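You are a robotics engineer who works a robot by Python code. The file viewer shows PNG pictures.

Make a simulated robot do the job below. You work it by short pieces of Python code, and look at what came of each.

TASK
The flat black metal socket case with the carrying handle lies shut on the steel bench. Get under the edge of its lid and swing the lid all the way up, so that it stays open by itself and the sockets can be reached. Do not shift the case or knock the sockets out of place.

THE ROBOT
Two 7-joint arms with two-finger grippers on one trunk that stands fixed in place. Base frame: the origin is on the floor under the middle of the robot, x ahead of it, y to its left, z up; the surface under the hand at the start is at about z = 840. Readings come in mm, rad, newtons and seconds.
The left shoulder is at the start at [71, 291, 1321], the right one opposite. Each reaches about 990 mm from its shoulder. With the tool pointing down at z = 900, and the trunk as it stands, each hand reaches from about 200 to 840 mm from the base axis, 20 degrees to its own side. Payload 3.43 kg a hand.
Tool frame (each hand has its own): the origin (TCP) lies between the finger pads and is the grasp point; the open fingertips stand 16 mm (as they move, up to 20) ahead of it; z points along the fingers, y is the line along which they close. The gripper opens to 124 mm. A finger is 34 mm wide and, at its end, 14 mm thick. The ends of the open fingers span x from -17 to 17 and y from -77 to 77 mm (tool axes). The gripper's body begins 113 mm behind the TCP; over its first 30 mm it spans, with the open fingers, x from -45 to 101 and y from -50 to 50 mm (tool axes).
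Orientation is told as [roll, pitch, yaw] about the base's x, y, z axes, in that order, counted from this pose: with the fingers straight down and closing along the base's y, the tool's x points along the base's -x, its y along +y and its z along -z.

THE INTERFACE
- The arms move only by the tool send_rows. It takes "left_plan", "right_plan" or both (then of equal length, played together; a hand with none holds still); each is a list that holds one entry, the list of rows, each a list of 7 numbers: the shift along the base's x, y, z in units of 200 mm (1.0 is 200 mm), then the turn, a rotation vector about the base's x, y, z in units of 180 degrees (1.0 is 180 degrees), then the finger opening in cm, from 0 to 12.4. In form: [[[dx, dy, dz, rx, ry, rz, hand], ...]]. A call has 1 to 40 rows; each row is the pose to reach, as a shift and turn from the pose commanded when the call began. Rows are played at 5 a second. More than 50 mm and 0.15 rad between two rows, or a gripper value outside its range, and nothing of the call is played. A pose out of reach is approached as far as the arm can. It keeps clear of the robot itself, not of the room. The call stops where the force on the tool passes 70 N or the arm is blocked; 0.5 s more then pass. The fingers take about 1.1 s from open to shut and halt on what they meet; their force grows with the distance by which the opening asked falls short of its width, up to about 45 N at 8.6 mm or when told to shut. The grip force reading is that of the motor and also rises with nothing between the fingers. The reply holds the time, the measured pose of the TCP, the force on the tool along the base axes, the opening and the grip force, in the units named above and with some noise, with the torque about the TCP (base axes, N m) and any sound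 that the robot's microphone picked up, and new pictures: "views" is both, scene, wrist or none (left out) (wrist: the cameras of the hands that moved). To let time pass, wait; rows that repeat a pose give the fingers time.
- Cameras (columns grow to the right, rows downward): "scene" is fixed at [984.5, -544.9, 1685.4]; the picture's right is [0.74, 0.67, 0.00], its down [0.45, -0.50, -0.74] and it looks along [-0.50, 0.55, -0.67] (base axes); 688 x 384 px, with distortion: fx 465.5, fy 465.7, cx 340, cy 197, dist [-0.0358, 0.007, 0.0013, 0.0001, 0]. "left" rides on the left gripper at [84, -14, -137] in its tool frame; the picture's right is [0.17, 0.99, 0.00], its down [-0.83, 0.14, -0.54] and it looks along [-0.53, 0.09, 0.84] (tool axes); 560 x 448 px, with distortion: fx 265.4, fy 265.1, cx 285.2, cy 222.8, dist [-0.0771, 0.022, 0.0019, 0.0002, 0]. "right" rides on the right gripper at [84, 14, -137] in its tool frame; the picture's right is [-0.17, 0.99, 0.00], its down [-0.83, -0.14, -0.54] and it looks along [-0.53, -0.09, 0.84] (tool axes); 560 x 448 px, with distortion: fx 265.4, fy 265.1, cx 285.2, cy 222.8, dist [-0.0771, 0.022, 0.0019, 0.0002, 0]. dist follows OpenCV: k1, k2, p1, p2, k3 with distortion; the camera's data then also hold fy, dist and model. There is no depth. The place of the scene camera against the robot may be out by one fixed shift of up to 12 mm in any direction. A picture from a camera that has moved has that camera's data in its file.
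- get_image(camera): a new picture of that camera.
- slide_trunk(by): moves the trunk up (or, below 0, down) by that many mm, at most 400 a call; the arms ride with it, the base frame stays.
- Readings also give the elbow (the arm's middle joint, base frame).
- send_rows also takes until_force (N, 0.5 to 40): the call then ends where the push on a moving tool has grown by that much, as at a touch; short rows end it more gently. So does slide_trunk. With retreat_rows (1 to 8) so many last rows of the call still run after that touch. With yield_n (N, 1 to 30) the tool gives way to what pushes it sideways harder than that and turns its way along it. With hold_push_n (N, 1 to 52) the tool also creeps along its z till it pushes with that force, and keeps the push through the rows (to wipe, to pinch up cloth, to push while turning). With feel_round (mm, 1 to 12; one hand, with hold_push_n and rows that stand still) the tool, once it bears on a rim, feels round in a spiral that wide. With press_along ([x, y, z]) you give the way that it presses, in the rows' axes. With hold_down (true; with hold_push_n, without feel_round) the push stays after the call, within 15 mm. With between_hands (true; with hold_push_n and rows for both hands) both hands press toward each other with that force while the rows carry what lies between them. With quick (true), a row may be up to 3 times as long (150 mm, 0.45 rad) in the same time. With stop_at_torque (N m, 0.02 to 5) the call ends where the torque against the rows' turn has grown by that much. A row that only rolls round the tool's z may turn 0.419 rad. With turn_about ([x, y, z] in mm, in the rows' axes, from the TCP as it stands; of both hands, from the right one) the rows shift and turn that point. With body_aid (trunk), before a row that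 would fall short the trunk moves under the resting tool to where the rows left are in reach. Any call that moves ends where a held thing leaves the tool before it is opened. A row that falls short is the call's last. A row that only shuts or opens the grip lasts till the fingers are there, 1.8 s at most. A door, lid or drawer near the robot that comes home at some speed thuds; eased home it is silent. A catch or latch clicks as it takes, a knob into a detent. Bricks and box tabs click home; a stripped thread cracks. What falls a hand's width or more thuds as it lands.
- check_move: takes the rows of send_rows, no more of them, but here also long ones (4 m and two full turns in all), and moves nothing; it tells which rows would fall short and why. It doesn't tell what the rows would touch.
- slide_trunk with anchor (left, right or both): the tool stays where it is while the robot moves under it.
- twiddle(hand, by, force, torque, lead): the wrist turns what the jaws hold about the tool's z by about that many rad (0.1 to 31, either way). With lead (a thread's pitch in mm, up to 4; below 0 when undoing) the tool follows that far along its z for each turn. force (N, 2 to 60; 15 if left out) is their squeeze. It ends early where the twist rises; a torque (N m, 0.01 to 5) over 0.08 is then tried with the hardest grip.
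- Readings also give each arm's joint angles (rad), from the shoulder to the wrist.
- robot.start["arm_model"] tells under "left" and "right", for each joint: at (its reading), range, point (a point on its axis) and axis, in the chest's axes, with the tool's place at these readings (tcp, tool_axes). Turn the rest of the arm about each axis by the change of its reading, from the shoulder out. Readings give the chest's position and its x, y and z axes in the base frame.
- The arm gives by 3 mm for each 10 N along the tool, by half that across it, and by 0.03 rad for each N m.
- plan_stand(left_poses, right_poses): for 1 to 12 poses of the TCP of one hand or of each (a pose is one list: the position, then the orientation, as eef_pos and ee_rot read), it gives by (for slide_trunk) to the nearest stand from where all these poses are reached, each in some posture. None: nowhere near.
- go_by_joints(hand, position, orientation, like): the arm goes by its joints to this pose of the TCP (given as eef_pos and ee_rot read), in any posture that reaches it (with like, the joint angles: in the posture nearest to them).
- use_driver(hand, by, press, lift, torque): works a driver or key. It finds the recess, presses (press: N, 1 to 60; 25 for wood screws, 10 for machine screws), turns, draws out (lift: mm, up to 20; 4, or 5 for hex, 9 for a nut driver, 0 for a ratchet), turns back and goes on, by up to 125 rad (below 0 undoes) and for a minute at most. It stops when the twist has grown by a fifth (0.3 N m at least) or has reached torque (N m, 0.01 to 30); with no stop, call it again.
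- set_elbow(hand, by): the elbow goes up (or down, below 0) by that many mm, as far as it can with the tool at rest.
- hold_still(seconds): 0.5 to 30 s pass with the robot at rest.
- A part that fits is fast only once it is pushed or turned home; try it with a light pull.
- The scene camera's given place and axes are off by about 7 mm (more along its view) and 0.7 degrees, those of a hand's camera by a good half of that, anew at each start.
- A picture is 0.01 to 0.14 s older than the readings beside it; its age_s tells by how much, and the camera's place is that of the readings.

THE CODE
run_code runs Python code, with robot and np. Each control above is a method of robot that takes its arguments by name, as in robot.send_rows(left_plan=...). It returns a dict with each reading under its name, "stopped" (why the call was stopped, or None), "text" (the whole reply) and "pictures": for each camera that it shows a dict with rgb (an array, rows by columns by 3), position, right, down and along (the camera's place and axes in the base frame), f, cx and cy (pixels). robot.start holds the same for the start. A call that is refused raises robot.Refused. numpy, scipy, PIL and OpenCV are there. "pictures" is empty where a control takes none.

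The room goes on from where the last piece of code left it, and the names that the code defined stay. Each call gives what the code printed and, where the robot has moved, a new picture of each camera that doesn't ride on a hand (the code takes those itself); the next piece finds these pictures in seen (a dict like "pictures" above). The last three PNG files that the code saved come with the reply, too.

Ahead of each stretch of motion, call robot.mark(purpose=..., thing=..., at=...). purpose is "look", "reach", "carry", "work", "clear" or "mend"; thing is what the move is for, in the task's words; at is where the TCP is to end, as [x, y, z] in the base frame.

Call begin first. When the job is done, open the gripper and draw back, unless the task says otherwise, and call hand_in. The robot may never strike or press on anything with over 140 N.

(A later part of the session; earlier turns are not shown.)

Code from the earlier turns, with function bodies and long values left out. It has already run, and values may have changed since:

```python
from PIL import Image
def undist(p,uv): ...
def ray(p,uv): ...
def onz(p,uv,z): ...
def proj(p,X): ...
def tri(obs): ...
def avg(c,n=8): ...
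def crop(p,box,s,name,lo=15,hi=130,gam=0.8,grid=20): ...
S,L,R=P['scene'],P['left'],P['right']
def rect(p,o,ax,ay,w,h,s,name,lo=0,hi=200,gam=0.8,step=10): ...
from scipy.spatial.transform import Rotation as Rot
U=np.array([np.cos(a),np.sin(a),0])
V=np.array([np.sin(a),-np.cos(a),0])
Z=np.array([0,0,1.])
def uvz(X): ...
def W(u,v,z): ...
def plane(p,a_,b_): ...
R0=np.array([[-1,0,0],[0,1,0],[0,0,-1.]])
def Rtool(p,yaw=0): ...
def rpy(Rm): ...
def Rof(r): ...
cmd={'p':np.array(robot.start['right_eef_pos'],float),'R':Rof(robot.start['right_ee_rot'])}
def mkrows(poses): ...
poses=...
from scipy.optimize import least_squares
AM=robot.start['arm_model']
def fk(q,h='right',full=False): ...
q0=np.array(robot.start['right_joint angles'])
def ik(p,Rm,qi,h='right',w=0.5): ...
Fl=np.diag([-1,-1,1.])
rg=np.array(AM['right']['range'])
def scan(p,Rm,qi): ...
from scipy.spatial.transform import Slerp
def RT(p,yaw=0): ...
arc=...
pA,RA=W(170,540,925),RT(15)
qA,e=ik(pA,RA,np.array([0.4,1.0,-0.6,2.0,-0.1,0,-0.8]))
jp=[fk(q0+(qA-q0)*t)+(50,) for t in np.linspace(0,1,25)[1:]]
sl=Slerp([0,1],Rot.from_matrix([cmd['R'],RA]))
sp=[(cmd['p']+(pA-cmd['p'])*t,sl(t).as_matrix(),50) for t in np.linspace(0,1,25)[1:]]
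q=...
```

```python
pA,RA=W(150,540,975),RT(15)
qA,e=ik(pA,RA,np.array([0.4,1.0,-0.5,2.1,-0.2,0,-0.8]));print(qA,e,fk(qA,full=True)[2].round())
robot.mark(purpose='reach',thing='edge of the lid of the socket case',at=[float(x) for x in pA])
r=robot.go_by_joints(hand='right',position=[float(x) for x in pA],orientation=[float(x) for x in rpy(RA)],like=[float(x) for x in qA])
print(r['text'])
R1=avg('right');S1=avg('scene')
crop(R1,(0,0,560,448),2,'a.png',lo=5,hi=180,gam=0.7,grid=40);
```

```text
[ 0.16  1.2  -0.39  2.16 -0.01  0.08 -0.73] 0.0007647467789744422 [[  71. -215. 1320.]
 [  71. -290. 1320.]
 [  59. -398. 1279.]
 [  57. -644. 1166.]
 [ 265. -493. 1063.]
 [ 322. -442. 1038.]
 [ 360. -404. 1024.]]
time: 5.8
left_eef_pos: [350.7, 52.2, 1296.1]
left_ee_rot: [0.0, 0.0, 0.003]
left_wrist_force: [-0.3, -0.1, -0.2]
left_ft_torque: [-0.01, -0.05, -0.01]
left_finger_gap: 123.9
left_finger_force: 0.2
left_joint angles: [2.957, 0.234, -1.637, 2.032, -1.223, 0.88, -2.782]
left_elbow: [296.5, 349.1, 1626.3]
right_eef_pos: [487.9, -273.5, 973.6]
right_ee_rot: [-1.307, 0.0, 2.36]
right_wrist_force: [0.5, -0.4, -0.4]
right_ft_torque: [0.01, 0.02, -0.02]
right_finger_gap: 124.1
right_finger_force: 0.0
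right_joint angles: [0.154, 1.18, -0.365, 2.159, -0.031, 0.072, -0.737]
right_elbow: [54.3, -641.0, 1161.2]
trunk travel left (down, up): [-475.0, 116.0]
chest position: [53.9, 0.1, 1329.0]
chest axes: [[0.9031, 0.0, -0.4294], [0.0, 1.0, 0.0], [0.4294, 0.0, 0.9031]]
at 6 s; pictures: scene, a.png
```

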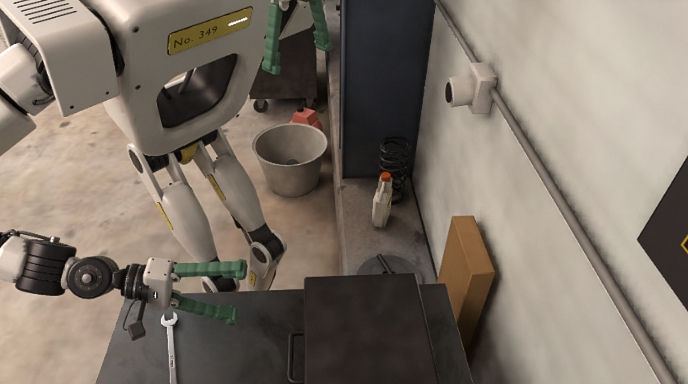

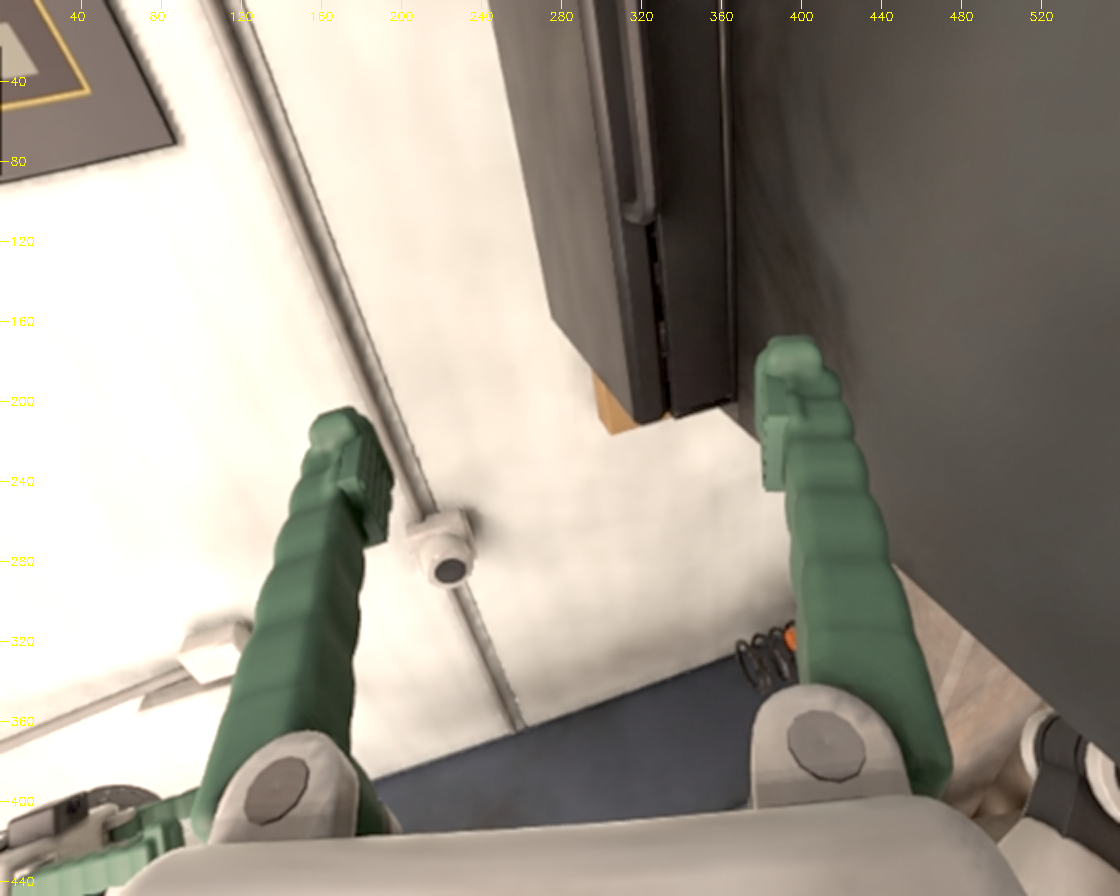

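```python
print({k:v for k,v in R1.items() if k!='rgb'}, uvz(R1['position']))
crop(R1,(280,130,390,230),10,'a.png',lo=0,hi=110,gam=0.7,grid=10);
crop(R1,(270,0,390,130),8,'b.png',lo=0,hi=110,gam=0.7,grid=10);
rect(R1,W(277,0,0),V,-Z,(440,700),(-935,-825),5,'c.png',lo=0,hi=110,gam=0.7);
```

```text
{'position': array([ 452.2, -429.2,  996.5]), 'right': array([-0.3 , -0.07, -0.95]), 'down': array([-0.93,  0.24,  0.28]), 'along': array([ 0.21,  0.97, -0.13]), 'f': 265.4, 'cx': 285.2, 'cy': 222.8, 'fy': 265.1, 'dist': array([-0.08,  0.02,  0.  ,  0.  ,  0.  ]), 'model': 'radial', 'age_s': 0.019} [ 14.09 623.3  996.5 ]
at 6 s; pictures: a.png, b.png, c.png
```

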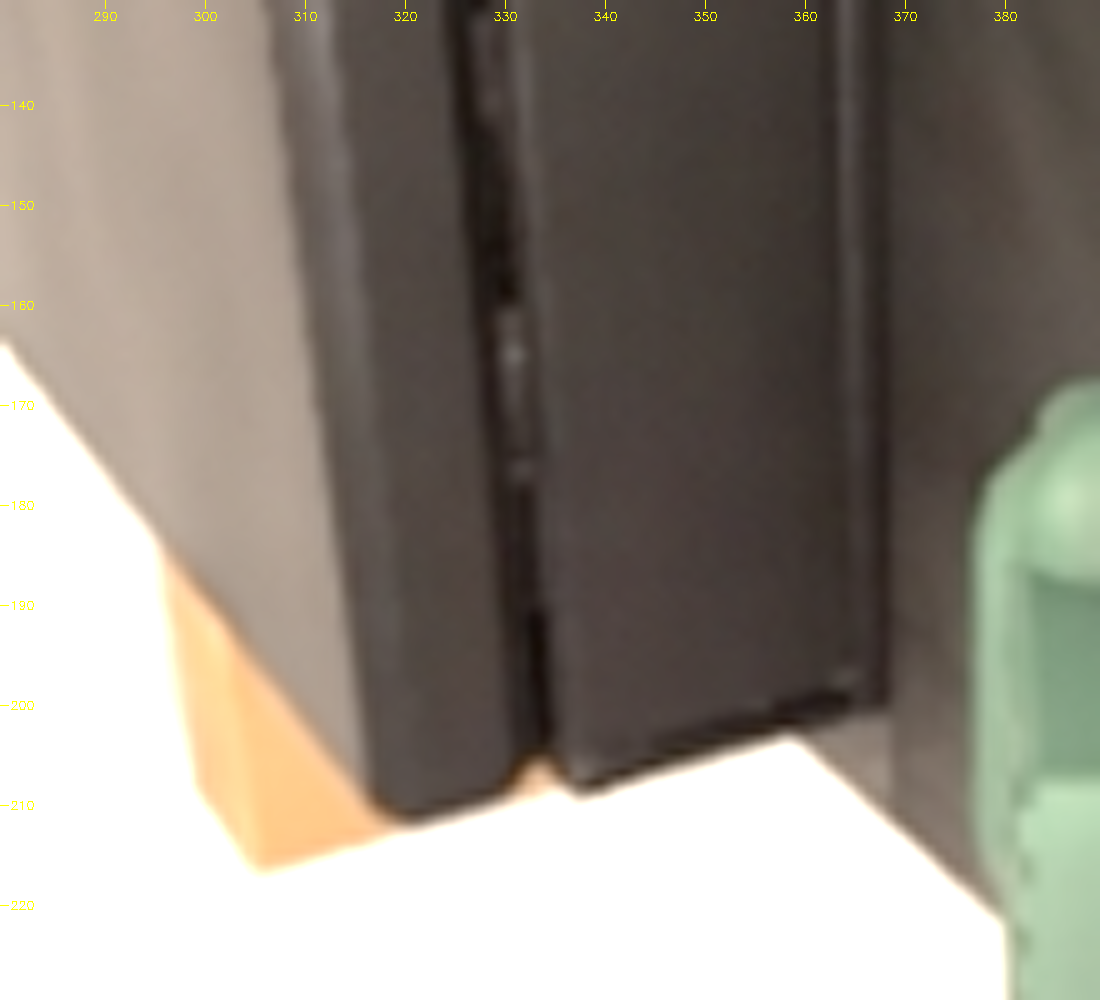

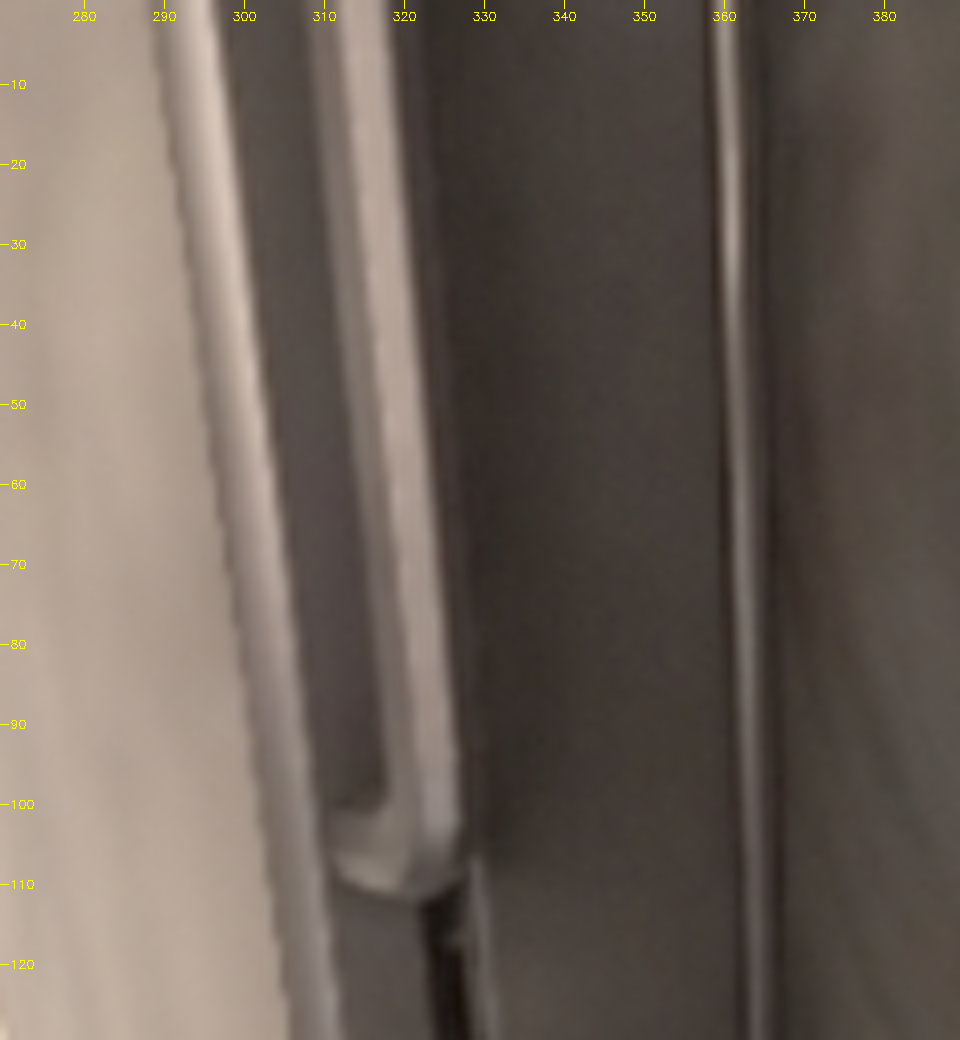

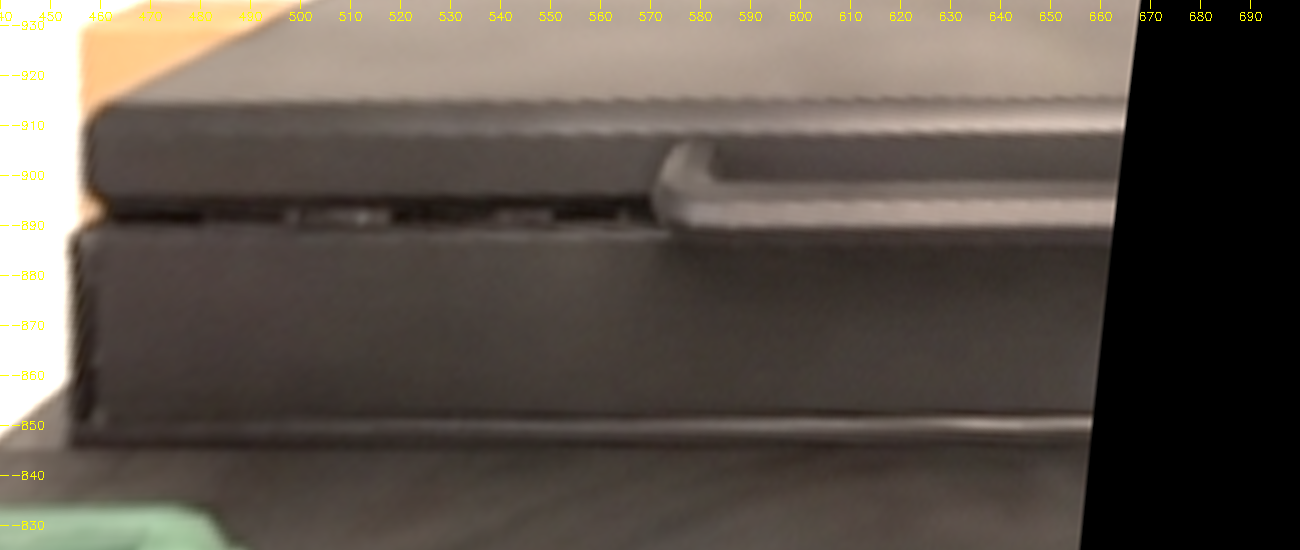

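```python
print(uvz(R['position']),uvz(L['position']))
rect(R,W(0,0,910),V,-U,(430,830),(-320,-200),3,'a.png',lo=5,hi=90,gam=0.7,step=20);
rect(L,W(0,0,910),U,-V,(240,540),(-500,-400),4,'b.png',lo=5,hi=90,gam=0.7,step=20);
rect(S,W(0,0,910),U,V,(220,540),(430,720),3,'c.png',lo=5,hi=110,gam=0.7,step=20);
```

```text
[  -4.73  442.14 1493.  ] [ 215.59  163.6  1434.4 ]
at 6 s; pictures: a.png, b.png, c.png
```

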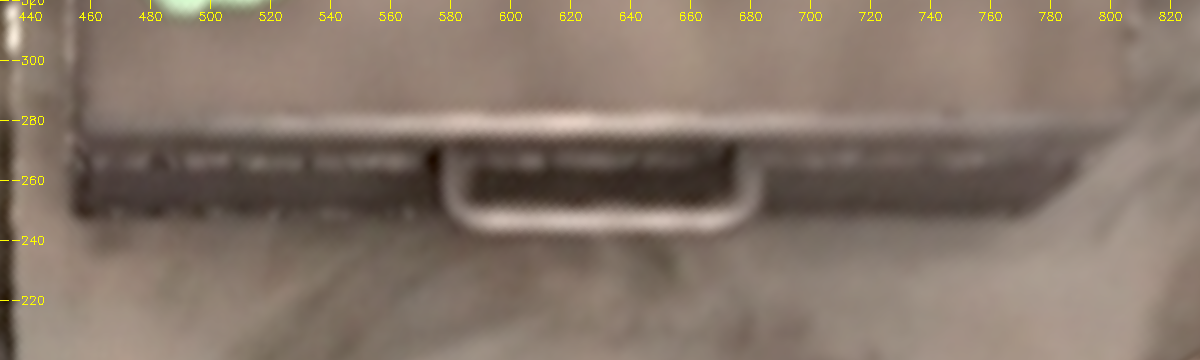

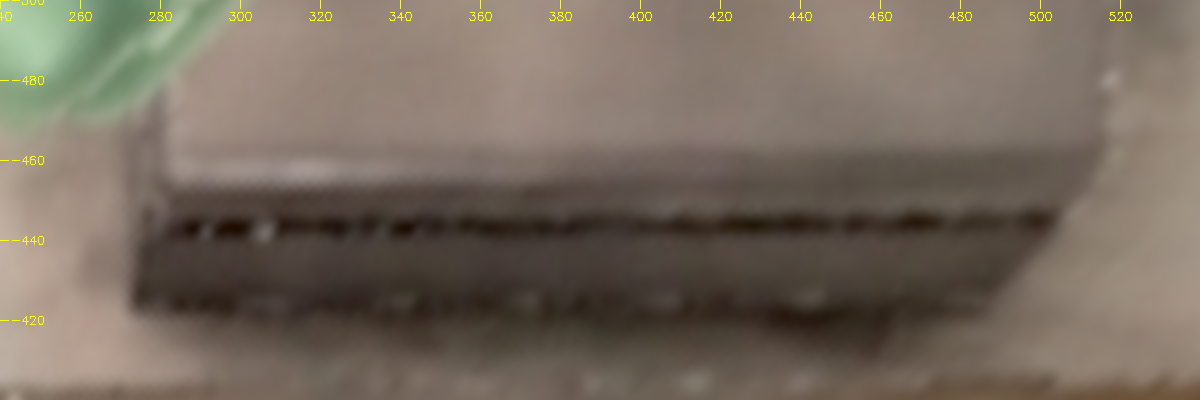

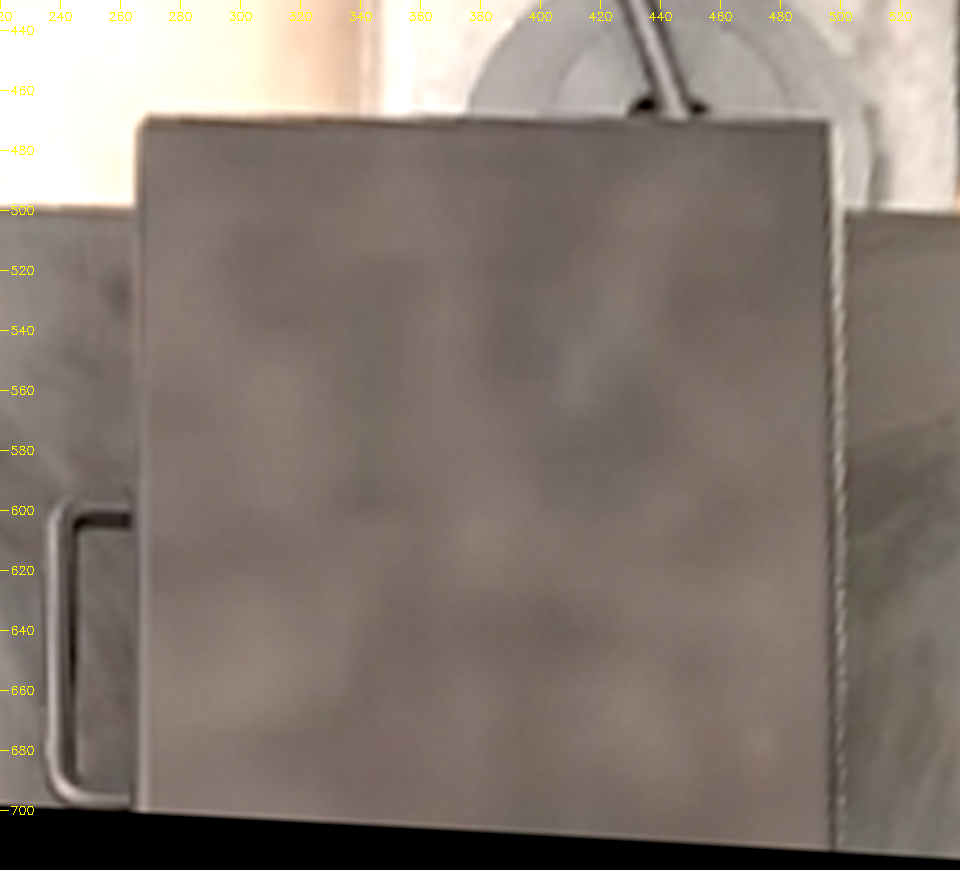

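```python
def sync(r):
    cmd['p']=np.array(r['right_eef_pos'],float); cmd['R']=Rof(r['right_ee_rot'])
cmd['p']=pA.copy();cmd['R']=RA.copy()
# finger features in the tool frame from the hand camera
Rm=Rof(r['right_ee_rot']);pt=np.array(r['right_eef_pos'])
def intool(p,uv,x,pt,Rm):
    o,d=ray(p,uv);o=Rm.T@(o-pt);d=Rm.T@d;return o+d*(x-o[0])/d[0]
for n,uv,x in (('pivU',(138,395),17),('pivL',(413.5,373),17),('pad heel L',(382,245),17),('pad heel L far',(382,245),12),('tipL',(385,168),17),('tipU',(175,204),17),('pad heel U',(183,271),12)):
    print(n,intool(R1,uv,x,pt,Rm))
H=np.array([507.,892.])
def lidpt(th,rr,nn):
    t=np.deg2rad(th);return H+rr*np.array([-np.cos(t),np.sin(t)])+nn*np.array([np.sin(t),np.cos(t)])
def pose_from_tip(tip,p,g,v,yaw=0):
    Rm=RT(p,yaw); return (W(tip[0],v,tip[1])-Rm@np.array([0,g/2,18.5]),Rm,g)
for v in (595,):
  for pe in (45,55,65):
    ps=[pose_from_tip((273,868),45,85,v)]+[pose_from_tip(lidpt(th,215,0),np.interp(th,[20,60,110],[40,40,pe]),50,v) for th in (10,20,40,60,80,90,100,105,110,115,120)]
    print(pe,robot.check_move(right_plan=[mkrows(ps)])['text'])
    q=qA
    for p_,R_,g in ps:
        q,e=ik(p_,R_,q);print('  ',uvz(p_).round(),q,round(e,1),fk(q,full=True)[2][3].round())
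crop(R1,(140,150,440,300),4,'a.png',lo=0,hi=200,gam=0.7,grid=10);
crop(S1,(130,240,260,340),8,'b.png',lo=0,hi=200,gam=0.7,grid=10);
```

```text
pivU [  17.    -37.77 -104.91]
pivL [  17.     32.98 -104.84]
pad heel L [ 17.    39.84 -56.12]
pad heel L far [ 12.    41.82 -50.11]
tipL [17.   63.76 15.78]
tipU [ 17.   -69.53  10.42]
pad heel U [ 12.   -45.07 -50.34]
45 every row is in reach
   [290. 595. 911.] [ 1.03  0.79 -0.7   1.81 -0.91 -0.41 -0.45] 0.0 [ 250. -549. 1095.]
   [297. 595. 960.] [ 1.04  0.82 -0.65  1.88 -0.9  -0.38 -0.4 ] 0.0 [ 247. -558. 1105.]
   [307. 595. 997.] [ 1.12  0.81 -0.64  1.91 -0.99 -0.38 -0.31] 0.0 [ 267. -555. 1118.]
   [ 344.  595. 1061.] [ 1.31  0.73 -0.66  1.87 -1.15 -0.4  -0.16] 0.0 [ 318. -531. 1146.]
   [ 401.  595. 1109.] [ 1.49  0.59 -0.71  1.72 -1.23 -0.42 -0.11] 0.0 [ 370. -487. 1175.]
   [ 473.  595. 1135.] [ 1.65  0.42 -0.78  1.46 -1.25 -0.44 -0.16] 0.0 [ 416. -425. 1212.]
   [ 511.  595. 1138.] [ 1.71  0.33 -0.82  1.29 -1.22 -0.44 -0.22] 0.0 [ 433. -391. 1230.]
   [ 548.  595. 1135.] [ 1.77  0.23 -0.86  1.1  -1.17 -0.42 -0.3 ] 0.0 [ 445. -355. 1249.]
   [ 567.  595. 1130.] [ 1.8   0.18 -0.88  0.99 -1.14 -0.4  -0.35] 0.0 [ 449. -335. 1258.]
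   [ 585.  595. 1125.] [ 1.83  0.13 -0.91  0.87 -1.1  -0.38 -0.4 ] 0.0 [ 453. -313. 1268.]
   [ 602.  595. 1118.] [ 1.85  0.07 -0.93  0.76 -1.06 -0.35 -0.46] 0.0 [ 455. -292. 1276.]
   [ 619.  595. 1109.] [ 1.87  0.01 -0.95  0.62 -1.01 -0.3  -0.52] 0.0 [ 455. -268. 1285.]
55 right hand would fall short: row 11 (row 11: the arm would meet the robot's body; short by 8.0 mm and 0.0 rad; another posture of the arm reaches the last pose; with body_aid the robot looks for a place from which the rows are in reach)
   [290. 595. 911.] [ 1.03  0.79 -0.7   1.81 -0.91 -0.41 -0.45] 0.0 [ 250. -549. 1095.]
   [297. 595. 960.] [ 1.04  0.82 -0.65  1.88 -0.9  -0.38 -0.4 ] 0.0 [ 247. -558. 1105.]
   [307. 595. 997.] [ 1.12  0.81 -0.64  1.91 -0.99 -0.38 -0.31] 0.0 [ 267. -555. 1118.]
   [ 344.  595. 1061.] [ 1.31  0.73 -0.66  1.87 -1.15 -0.4  -0.16] 0.0 [ 318. -531. 1146.]
   [ 401.  595. 1109.] [ 1.49  0.59 -0.71  1.72 -1.23 -0.42 -0.11] 0.0 [ 370. -487. 1175.]
   [ 475.  595. 1134.] [ 1.71  0.38 -0.81  1.38 -1.32 -0.43 -0.13] 0.0 [ 427. -411. 1231.]
   [ 514.  595. 1137.] [ 1.8   0.26 -0.86  1.15 -1.31 -0.42 -0.2 ] 0.0 [ 445. -367. 1261.]
   [ 553.  595. 1134.] [ 1.89  0.13 -0.93  0.86 -1.27 -0.39 -0.31] 0.0 [ 455. -314. 1294.]
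   [ 572.  595. 1129.] [ 1.95  0.04 -0.96  0.66 -1.24 -0.35 -0.39] 0.0 [ 457. -281. 1314.]
   [ 590.  595. 1124.] [ 2.03 -0.1  -1.    0.33 -1.19 -0.27 -0.54] 0.0 [ 451. -227. 1344.]
   [ 608.  595. 1116.] [ 2.14 -0.2  -1.82  0.27 -0.98  0.44 -0.11] 0.0 [ 440. -185. 1357.]
   [ 624.  595. 1108.] [ 2.13 -0.25 -2.21  0.25 -0.71  0.7   0.22] 0.0 [ 437. -169. 1344.]
65 right hand would fall short: row 9, 10, 11, 12 (row 9: the arm would meet the robot's body; short by 10.0 mm and 0.017 rad; no clear posture reaches the last pose from here; it does with the tool turned by [0.367, -0.367, 0.0] rad about the base axes; with body_aid the robot looks for a place from which the rows are in reach)
   [290. 595. 911.] [ 1.03  0.79 -0.7   1.81 -0.91 -0.41 -0.45] 0.0 [ 250. -549. 1095.]
   [297. 595. 960.] [ 1.04  0.82 -0.65  1.88 -0.9  -0.38 -0.4 ] 0.0 [ 247. -558. 1105.]
   [307. 595. 997.] [ 1.12  0.81 -0.64  1.91 -0.99 -0.38 -0.31] 0.0 [ 267. -555. 1118.]
   [ 344.  595. 1061.] [ 1.31  0.73 -0.66  1.87 -1.15 -0.4  -0.16] 0.0 [ 318. -531. 1146.]
   [ 401.  595. 1109.] [ 1.49  0.59 -0.71  1.72 -1.23 -0.42 -0.11] 0.0 [ 370. -487. 1175.]
   [ 477.  595. 1134.] [ 1.76  0.34 -0.84  1.3  -1.38 -0.42 -0.12] 0.0 [ 436. -396. 1249.]
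   [ 517.  595. 1136.] [ 1.89  0.19 -0.91  0.98 -1.38 -0.4  -0.21] 0.0 [ 453. -338. 1292.]
   [ 557.  595. 1132.] [ 2.05 -0.04 -1.02  0.44 -1.32 -0.3  -0.43] 0.0 [ 453. -246. 1351.]
   [ 576.  595. 1128.] [ 2.21 -0.21 -2.08  0.32 -1.01  0.65  0.03] 0.0 [ 437. -183. 1378.]
   [ 595.  595. 1121.] [ 2.21 -0.27 -2.52  0.31 -0.62  0.94  0.46] 3.0 [ 434. -168. 1366.]
   [ 613.  595. 1114.] [ 2.18 -0.29 -2.52  0.29 -0.58  0.91  0.49] 11.9 [ 434. -164. 1356.]
   [ 629.  595. 1106.] [ 2.16 -0.3  -2.52  0.28 -0.54  0.87  0.51] 20.7 [ 434. -160. 1346.]
at 6 s; pictures: scene, a.png, b.png
```

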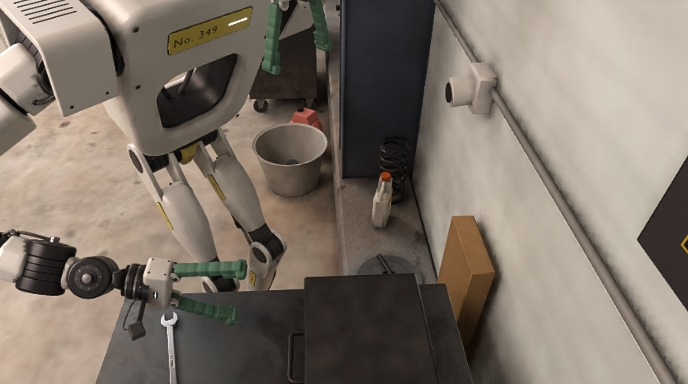

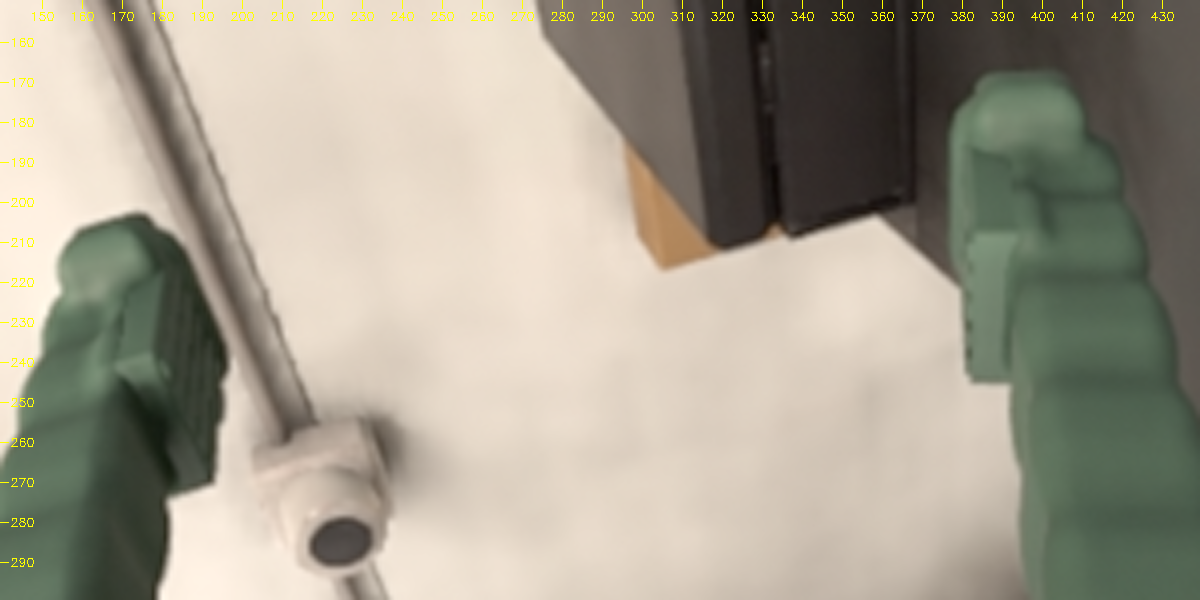

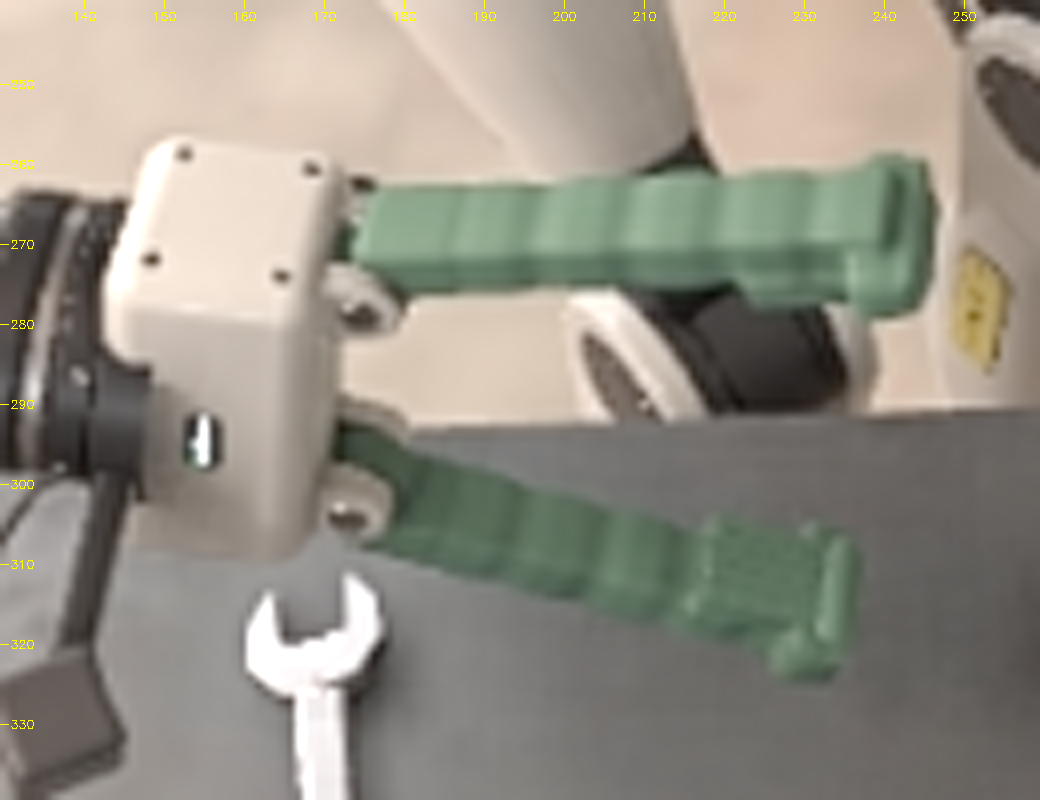

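```python
def two(p,uv1,uv2):
    out=[]
    for hw in (10,11,12,13,14,17):
        out.append((hw,intool(p,uv1,hw,pt,Rm)[1:].round(1),intool(p,uv2,-hw,pt,Rm)[1:].round(1)))
    return out
print('heel L inner');[print(o) for o in two(R1,(381,207.5),(382,245))]
print('heel L base');[print(o) for o in two(R1,(393,207),(392,245))]
print('heel U inner');[print(o) for o in two(R1,(180,238),(193,270))]
for n,uv,x in (('padL front',(382,188),12),('nub in',(383,178),17),('nub out',(410,178),17),('nub end',(396,167.5),15),('nub back',(396,189),17),('inner surf',(393,225),9),('inner surf far',(393,262),-9),('inner surf far',(395,285),-9),('inner surf far',(398,320),-9)):
    print(n,intool(R1,uv,x,pt,Rm))
# draw the finger plane x=12 rectified
def recttool(p,x,pt,Rm,name,w=(-80,80),h=(-70,30),s=7):
    return rect(p,pt+Rm@np.array([x,0,0]),Rm[:,2],Rm[:,1],h,w,s,name,lo=0,hi=170,gam=0.7)
recttool(R1,13,pt,Rm,'a.png',w=(20,90),h=(-70,30),s=10);
```

```text
heel L inner
(10, array([ 51.3, -17.6]), array([ 50.5, -23.7]))
(11, array([ 50.7, -19.2]), array([ 50.9, -22.5]))
(12, array([ 50.2, -20.8]), array([ 51.3, -21.3]))
(13, array([ 49.7, -22.4]), array([ 51.7, -20.1]))
(14, array([ 49.2, -24. ]), array([ 52.1, -18.9]))
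(17, array([ 47.7, -28.9]), array([ 53.3, -15.3]))
heel L base
(10, array([ 57.1, -18.8]), array([ 55.5, -24.8]))
(11, array([ 56.5, -20.4]), array([ 56. , -23.6]))
(12, array([ 55.9, -21.9]), array([ 56.4, -22.4]))
(13, array([ 55.3, -23.5]), array([ 56.9, -21.3]))
(14, array([ 54.7, -25.1]), array([ 57.3, -20.1]))
(17, array([ 53. , -29.9]), array([ 58.7, -16.5]))
heel U inner
(10, array([-58.1, -19.6]), array([-56.5, -24.2]))
(11, array([-57.2, -21.2]), array([-57.3, -23. ]))
(12, array([-56.2, -22.8]), array([-58. , -21.8]))
(13, array([-55.3, -24.4]), array([-58.8, -20.6]))
(14, array([-54.3, -25.9]), array([-59.5, -19.4]))
(17, array([-51.4, -30.7]), array([-61.7, -15.8]))
padL front [12.   57.11 -0.11]
nub in [17.   58.32  2.31]
nub out [17.   71.78 -2.51]
nub end [15.   71.62 18.67]
nub back [ 17.    60.37 -12.86]
inner surf [  9.    52.3  -33.04]
inner surf far [ -9.    51.3  -38.91]
inner surf far [ -9.    47.3  -53.66]
inner surf far [ -9.    42.48 -71.65]
at 6 s; pictures: a.png
```

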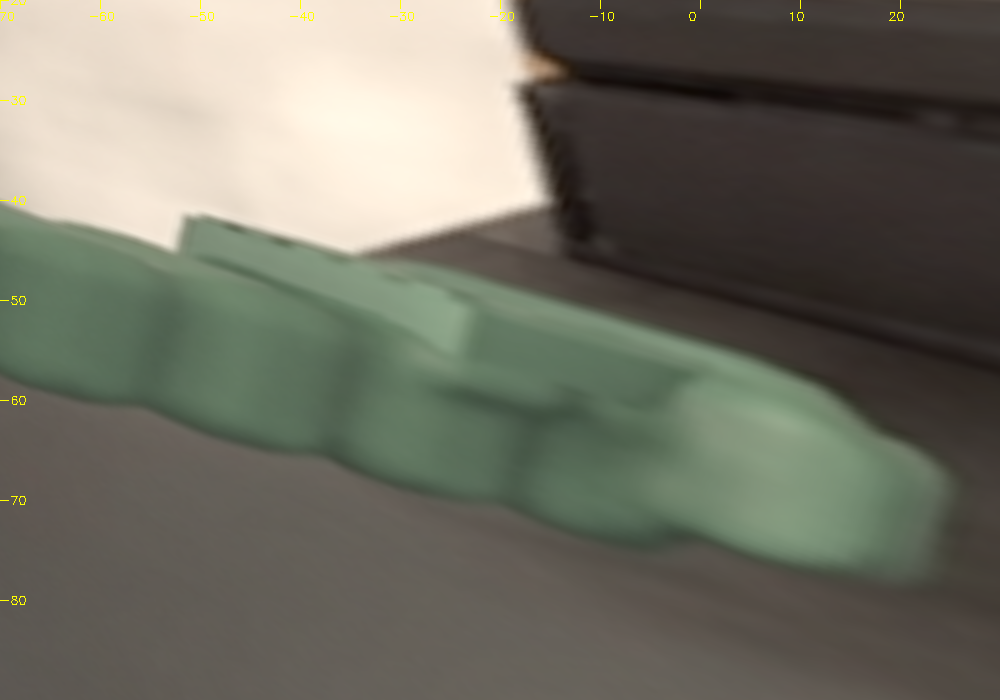

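```python
def tiptool(g):
    y=g/2+2.5*g/124; return np.array([0,y,-105+np.sqrt(124**2-(y-35.4)**2)])
def pose_from_tip(tip,p,g,v,yaw=0):
    Rm=RT(p,yaw); return (W(tip[0],v,tip[1])-Rm@tiptool(g),Rm,g)
def ease(t): return t*t*(3-2*t)
def send(ps,**k):
    r=robot.send_rows(right_plan=[mkrows(ps)],**k)
    if r['stopped'] is None: cmd['p']=np.array(ps[-1][0]);cmd['R']=ps[-1][1]
    else: sync(r)
    Rm=Rof(r['right_ee_rot']);g=r['right_finger_gap'];F=np.array(r['right_wrist_force'])
    tip=uvz(np.array(r['right_eef_pos'])+Rm@tiptool(g))
    print('stopped',r['stopped'],'| tcp',uvz(r['right_eef_pos']),'tip',tip,'pitch',np.rad2deg(np.arcsin(-Rm[2,2])).round(1),'gap',g,'F(uvz)',uvz(F),'T',r['right_ft_torque'])
    print([l for l in r['text'].split('\n') if not l.startswith(('left_','chest','right_e','trunk'))])
    return r
VV=603
tip0=uvz(pA+RA@tiptool(124))
ps=[]
N=12
for i in range(1,N+1):
    t=ease(i/N)
    ps.append(pose_from_tip((tip0[0]+(258-tip0[0])*t,tip0[2]+(868-tip0[2])*t),15+(43-15)*t,124+(85-124)*min(1,t*1.1),540+(VV-540)*t))
for p_,R_,g in ps: print(uvz(p_).round(),'upper tip',uvz(p_+R_@(tiptool(g)*[1,-1,1])).round())
print(robot.check_move(right_plan=[mkrows(ps)])['text'])
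robot.mark(purpose='reach',thing='edge of the lid of the socket case',at=[float(x) for x in ps[-1][0]])
r=send(ps,views='none')
R2=avg('right');S2=avg('scene');pt2=np.array(r['right_eef_pos']);Rm2=Rof(r['right_ee_rot'])
crop(R2,(0,0,560,448),2,'a.png',lo=5,hi=180,gam=0.7,grid=40);
crop(S2,(200,270,380,384),6,'b.png',lo=5,hi=150,gam=0.7,grid=20);
```

```text
[153. 541. 974.] upper tip [ 185.  541. 1031.]
[160. 545. 970.] upper tip [ 193.  545. 1026.]
[170. 550. 965.] upper tip [ 206.  550. 1017.]
[183. 556. 959.] upper tip [ 221.  556. 1007.]
[198. 564. 951.] upper tip [238. 564. 995.]
[214. 572. 944.] upper tip [255. 572. 982.]
[229. 579. 936.] upper tip [271. 579. 969.]
[243. 587. 928.] upper tip [286. 587. 956.]
[255. 593. 922.] upper tip [298. 593. 946.]
[265. 598. 917.] upper tip [308. 598. 938.]
[272. 602. 914.] upper tip [316. 602. 934.]
[274. 603. 913.] upper tip [318. 603. 933.]
every row is in reach
stopped None | tcp [274.3  603.77 913.9 ] tip [257.81 603.63 868.77] pitch 43.0 gap 85.1 F(uvz) [-0.28  0.14  0.3 ] T [0.01, 0.0, 0.02]
['time: 8.5', 'right_wrist_force: [-0.1, -0.3, 0.3]', 'right_ft_torque: [0.01, 0.0, 0.02]', 'right_finger_gap: 85.1', 'right_finger_force: 0.0', 'right_joint angles: [0.976, 0.831, -0.656, 1.824, -0.867, -0.354, -0.485]', "right joints allow a turn about the tool's z of: [3.665, -2.618]"]
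at 9 s; pictures: scene, a.png, b.png
```

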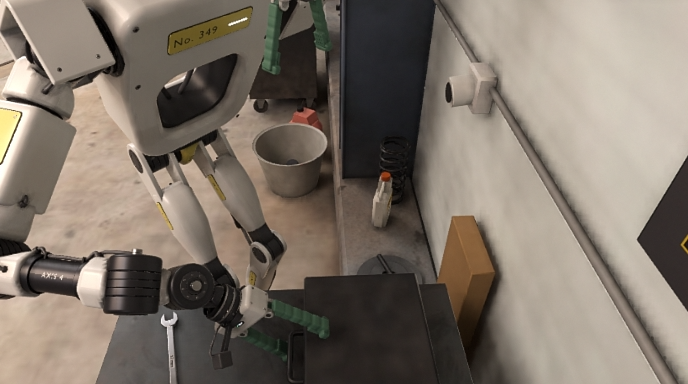

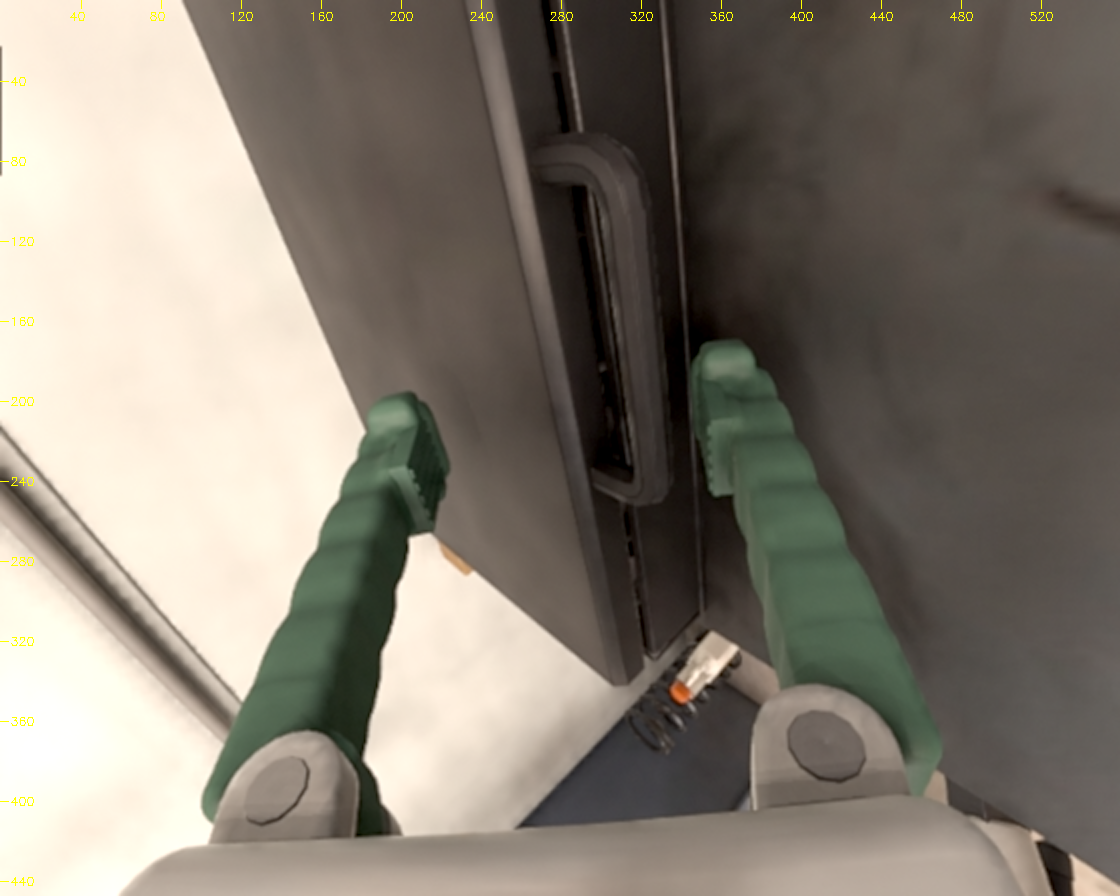

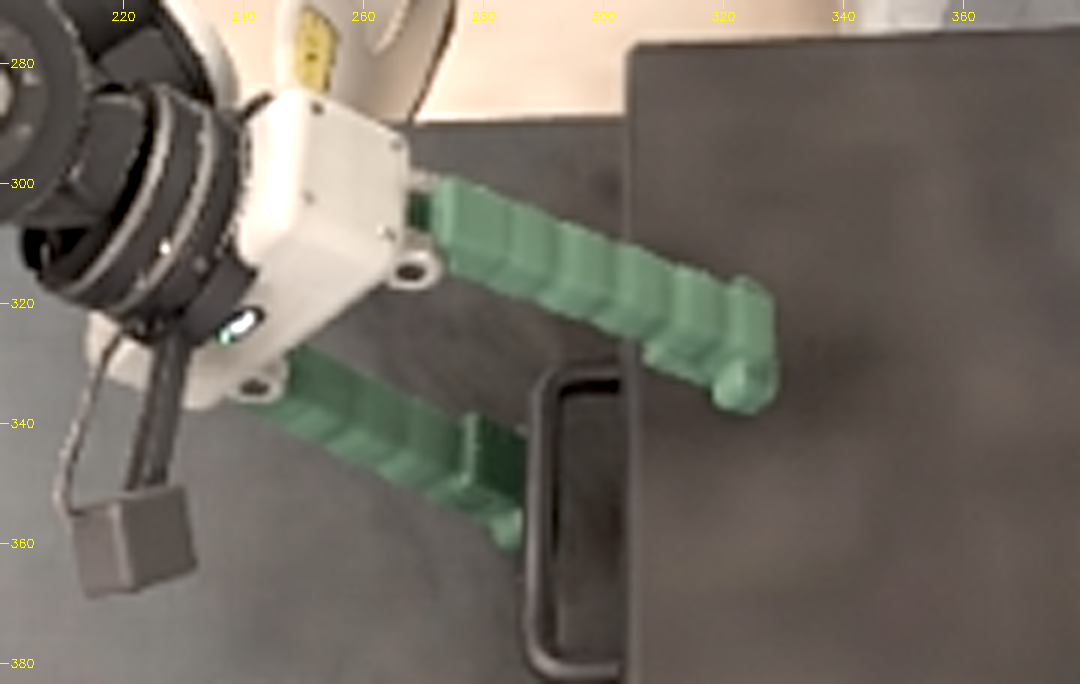

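```python
def corr(p,Rm,dy=2.6):
    q=dict(p);q['position']=np.array(p['position'])+Rm[:,1]*dy;return q
R1c=corr(R1,Rm);R2c=corr(R2,Rm2);R0c=corr(R,R0)
print(uvz(R0c['position']),uvz(R1c['position']),uvz(R2c['position']))
im1=rect(R1c,W(276,0,0),V,-Z,(440,720),(-925,-825),4,None,lo=0,hi=110,gam=0.7)
im2=rect(R2c,W(276,0,0),V,-Z,(440,720),(-925,-825),4,None,lo=0,hi=130,gam=0.7)
Image.fromarray(np.vstack([im1,im2])).save('a.png')
# side profile of the near side of the lower finger, in u,z
rect(R2c,W(0,VV+15,0),U,-Z,(200,340),(-960,-840),7,'b.png',lo=0,hi=150,gam=0.7);
import matplotlib
```

```text
[  -2.88  440.31 1493.  ] [ 13.41 623.3  993.99] [163.13 686.47 994.7 ]
Traceback (most recent call last):
  File "code16", line 11, in <module>
    import matplotlib
ModuleNotFoundError: No module named 'matplotlib'
at 9 s; pictures: a.png, b.png
```

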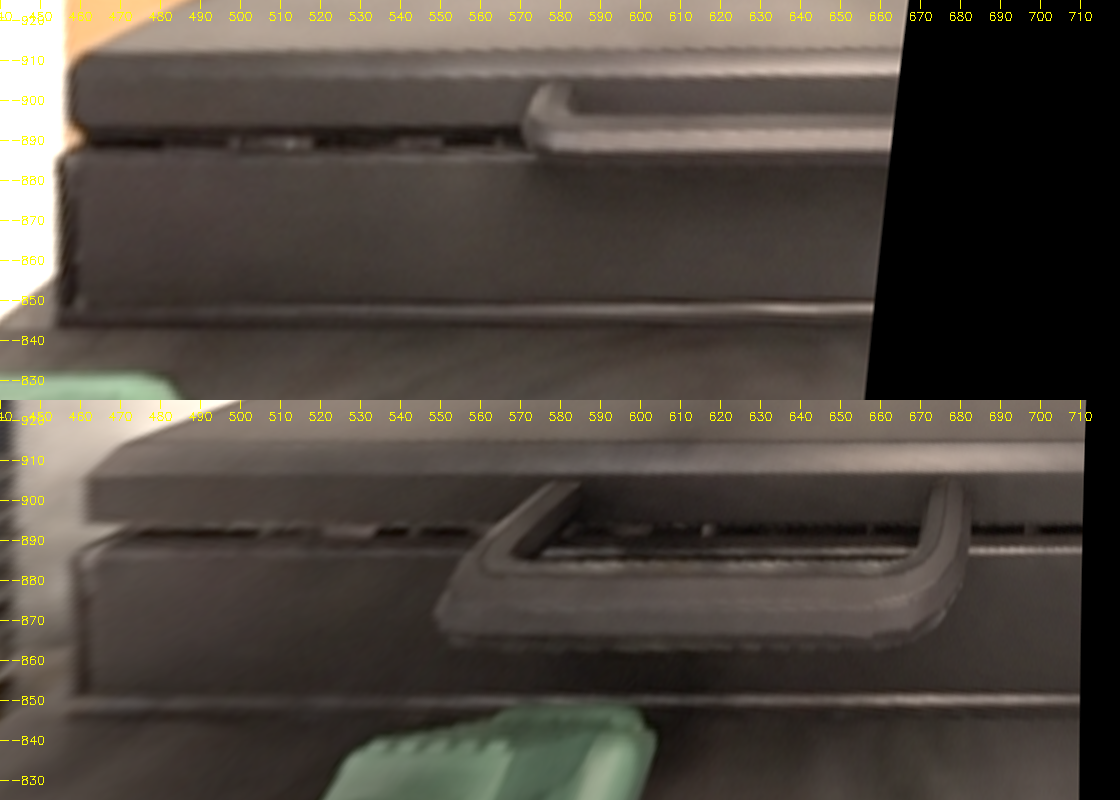

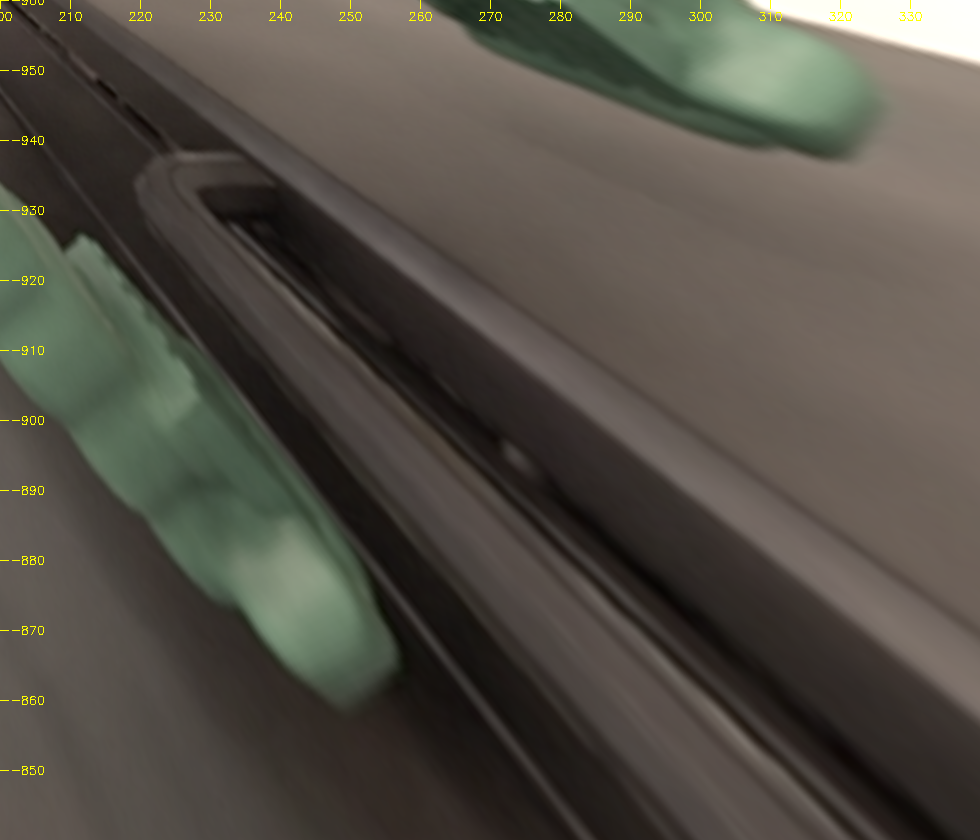

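```python
ps=[]
N=7
for i in range(1,N+1):
    t=i/N
    ps.append(pose_from_tip((258+19.5*ease(t),868-5.5*ease(min(1,t*1.8))),43,85,VV))
robot.mark(purpose='reach',thing='edge of the lid of the socket case',at=[float(x) for x in ps[-1][0]])
r=send(ps,views='none',until_force=3)
R3=avg('right');S3=avg('scene');pt3=np.array(r['right_eef_pos']);Rm3=Rof(r['right_ee_rot'])
crop(R3,(240,100,440,300),5,'a.png',lo=0,hi=130,gam=0.7,grid=20);
crop(S3,(200,270,380,384),6,'b.png',lo=5,hi=150,gam=0.7,grid=20);
rect(corr(R3,Rm3),W(0,VV+13,0),U,-Z,(200,340),(-960,-840),7,'c.png',lo=0,hi=150,gam=0.7);
```

```text
stopped None | tcp [293.61 603.91 908.1 ] tip [277.11 603.77 862.97] pitch 43.0 gap 85.1 F(uvz) [ 0.85 -0.14 -0.3 ] T [0.01, -0.01, 0.01]
['time: 10.2', 'right_wrist_force: [0.5, 0.7, -0.3]', 'right_ft_torque: [0.01, -0.01, 0.01]', 'right_finger_gap: 85.1', 'right_finger_force: 0.6', 'right_joint angles: [1.004, 0.784, -0.677, 1.775, -0.867, -0.374, -0.504]', "right joints allow a turn about the tool's z of: [3.84, -2.618]"]
at 10 s; pictures: scene, a.png, b.png, c.png
```

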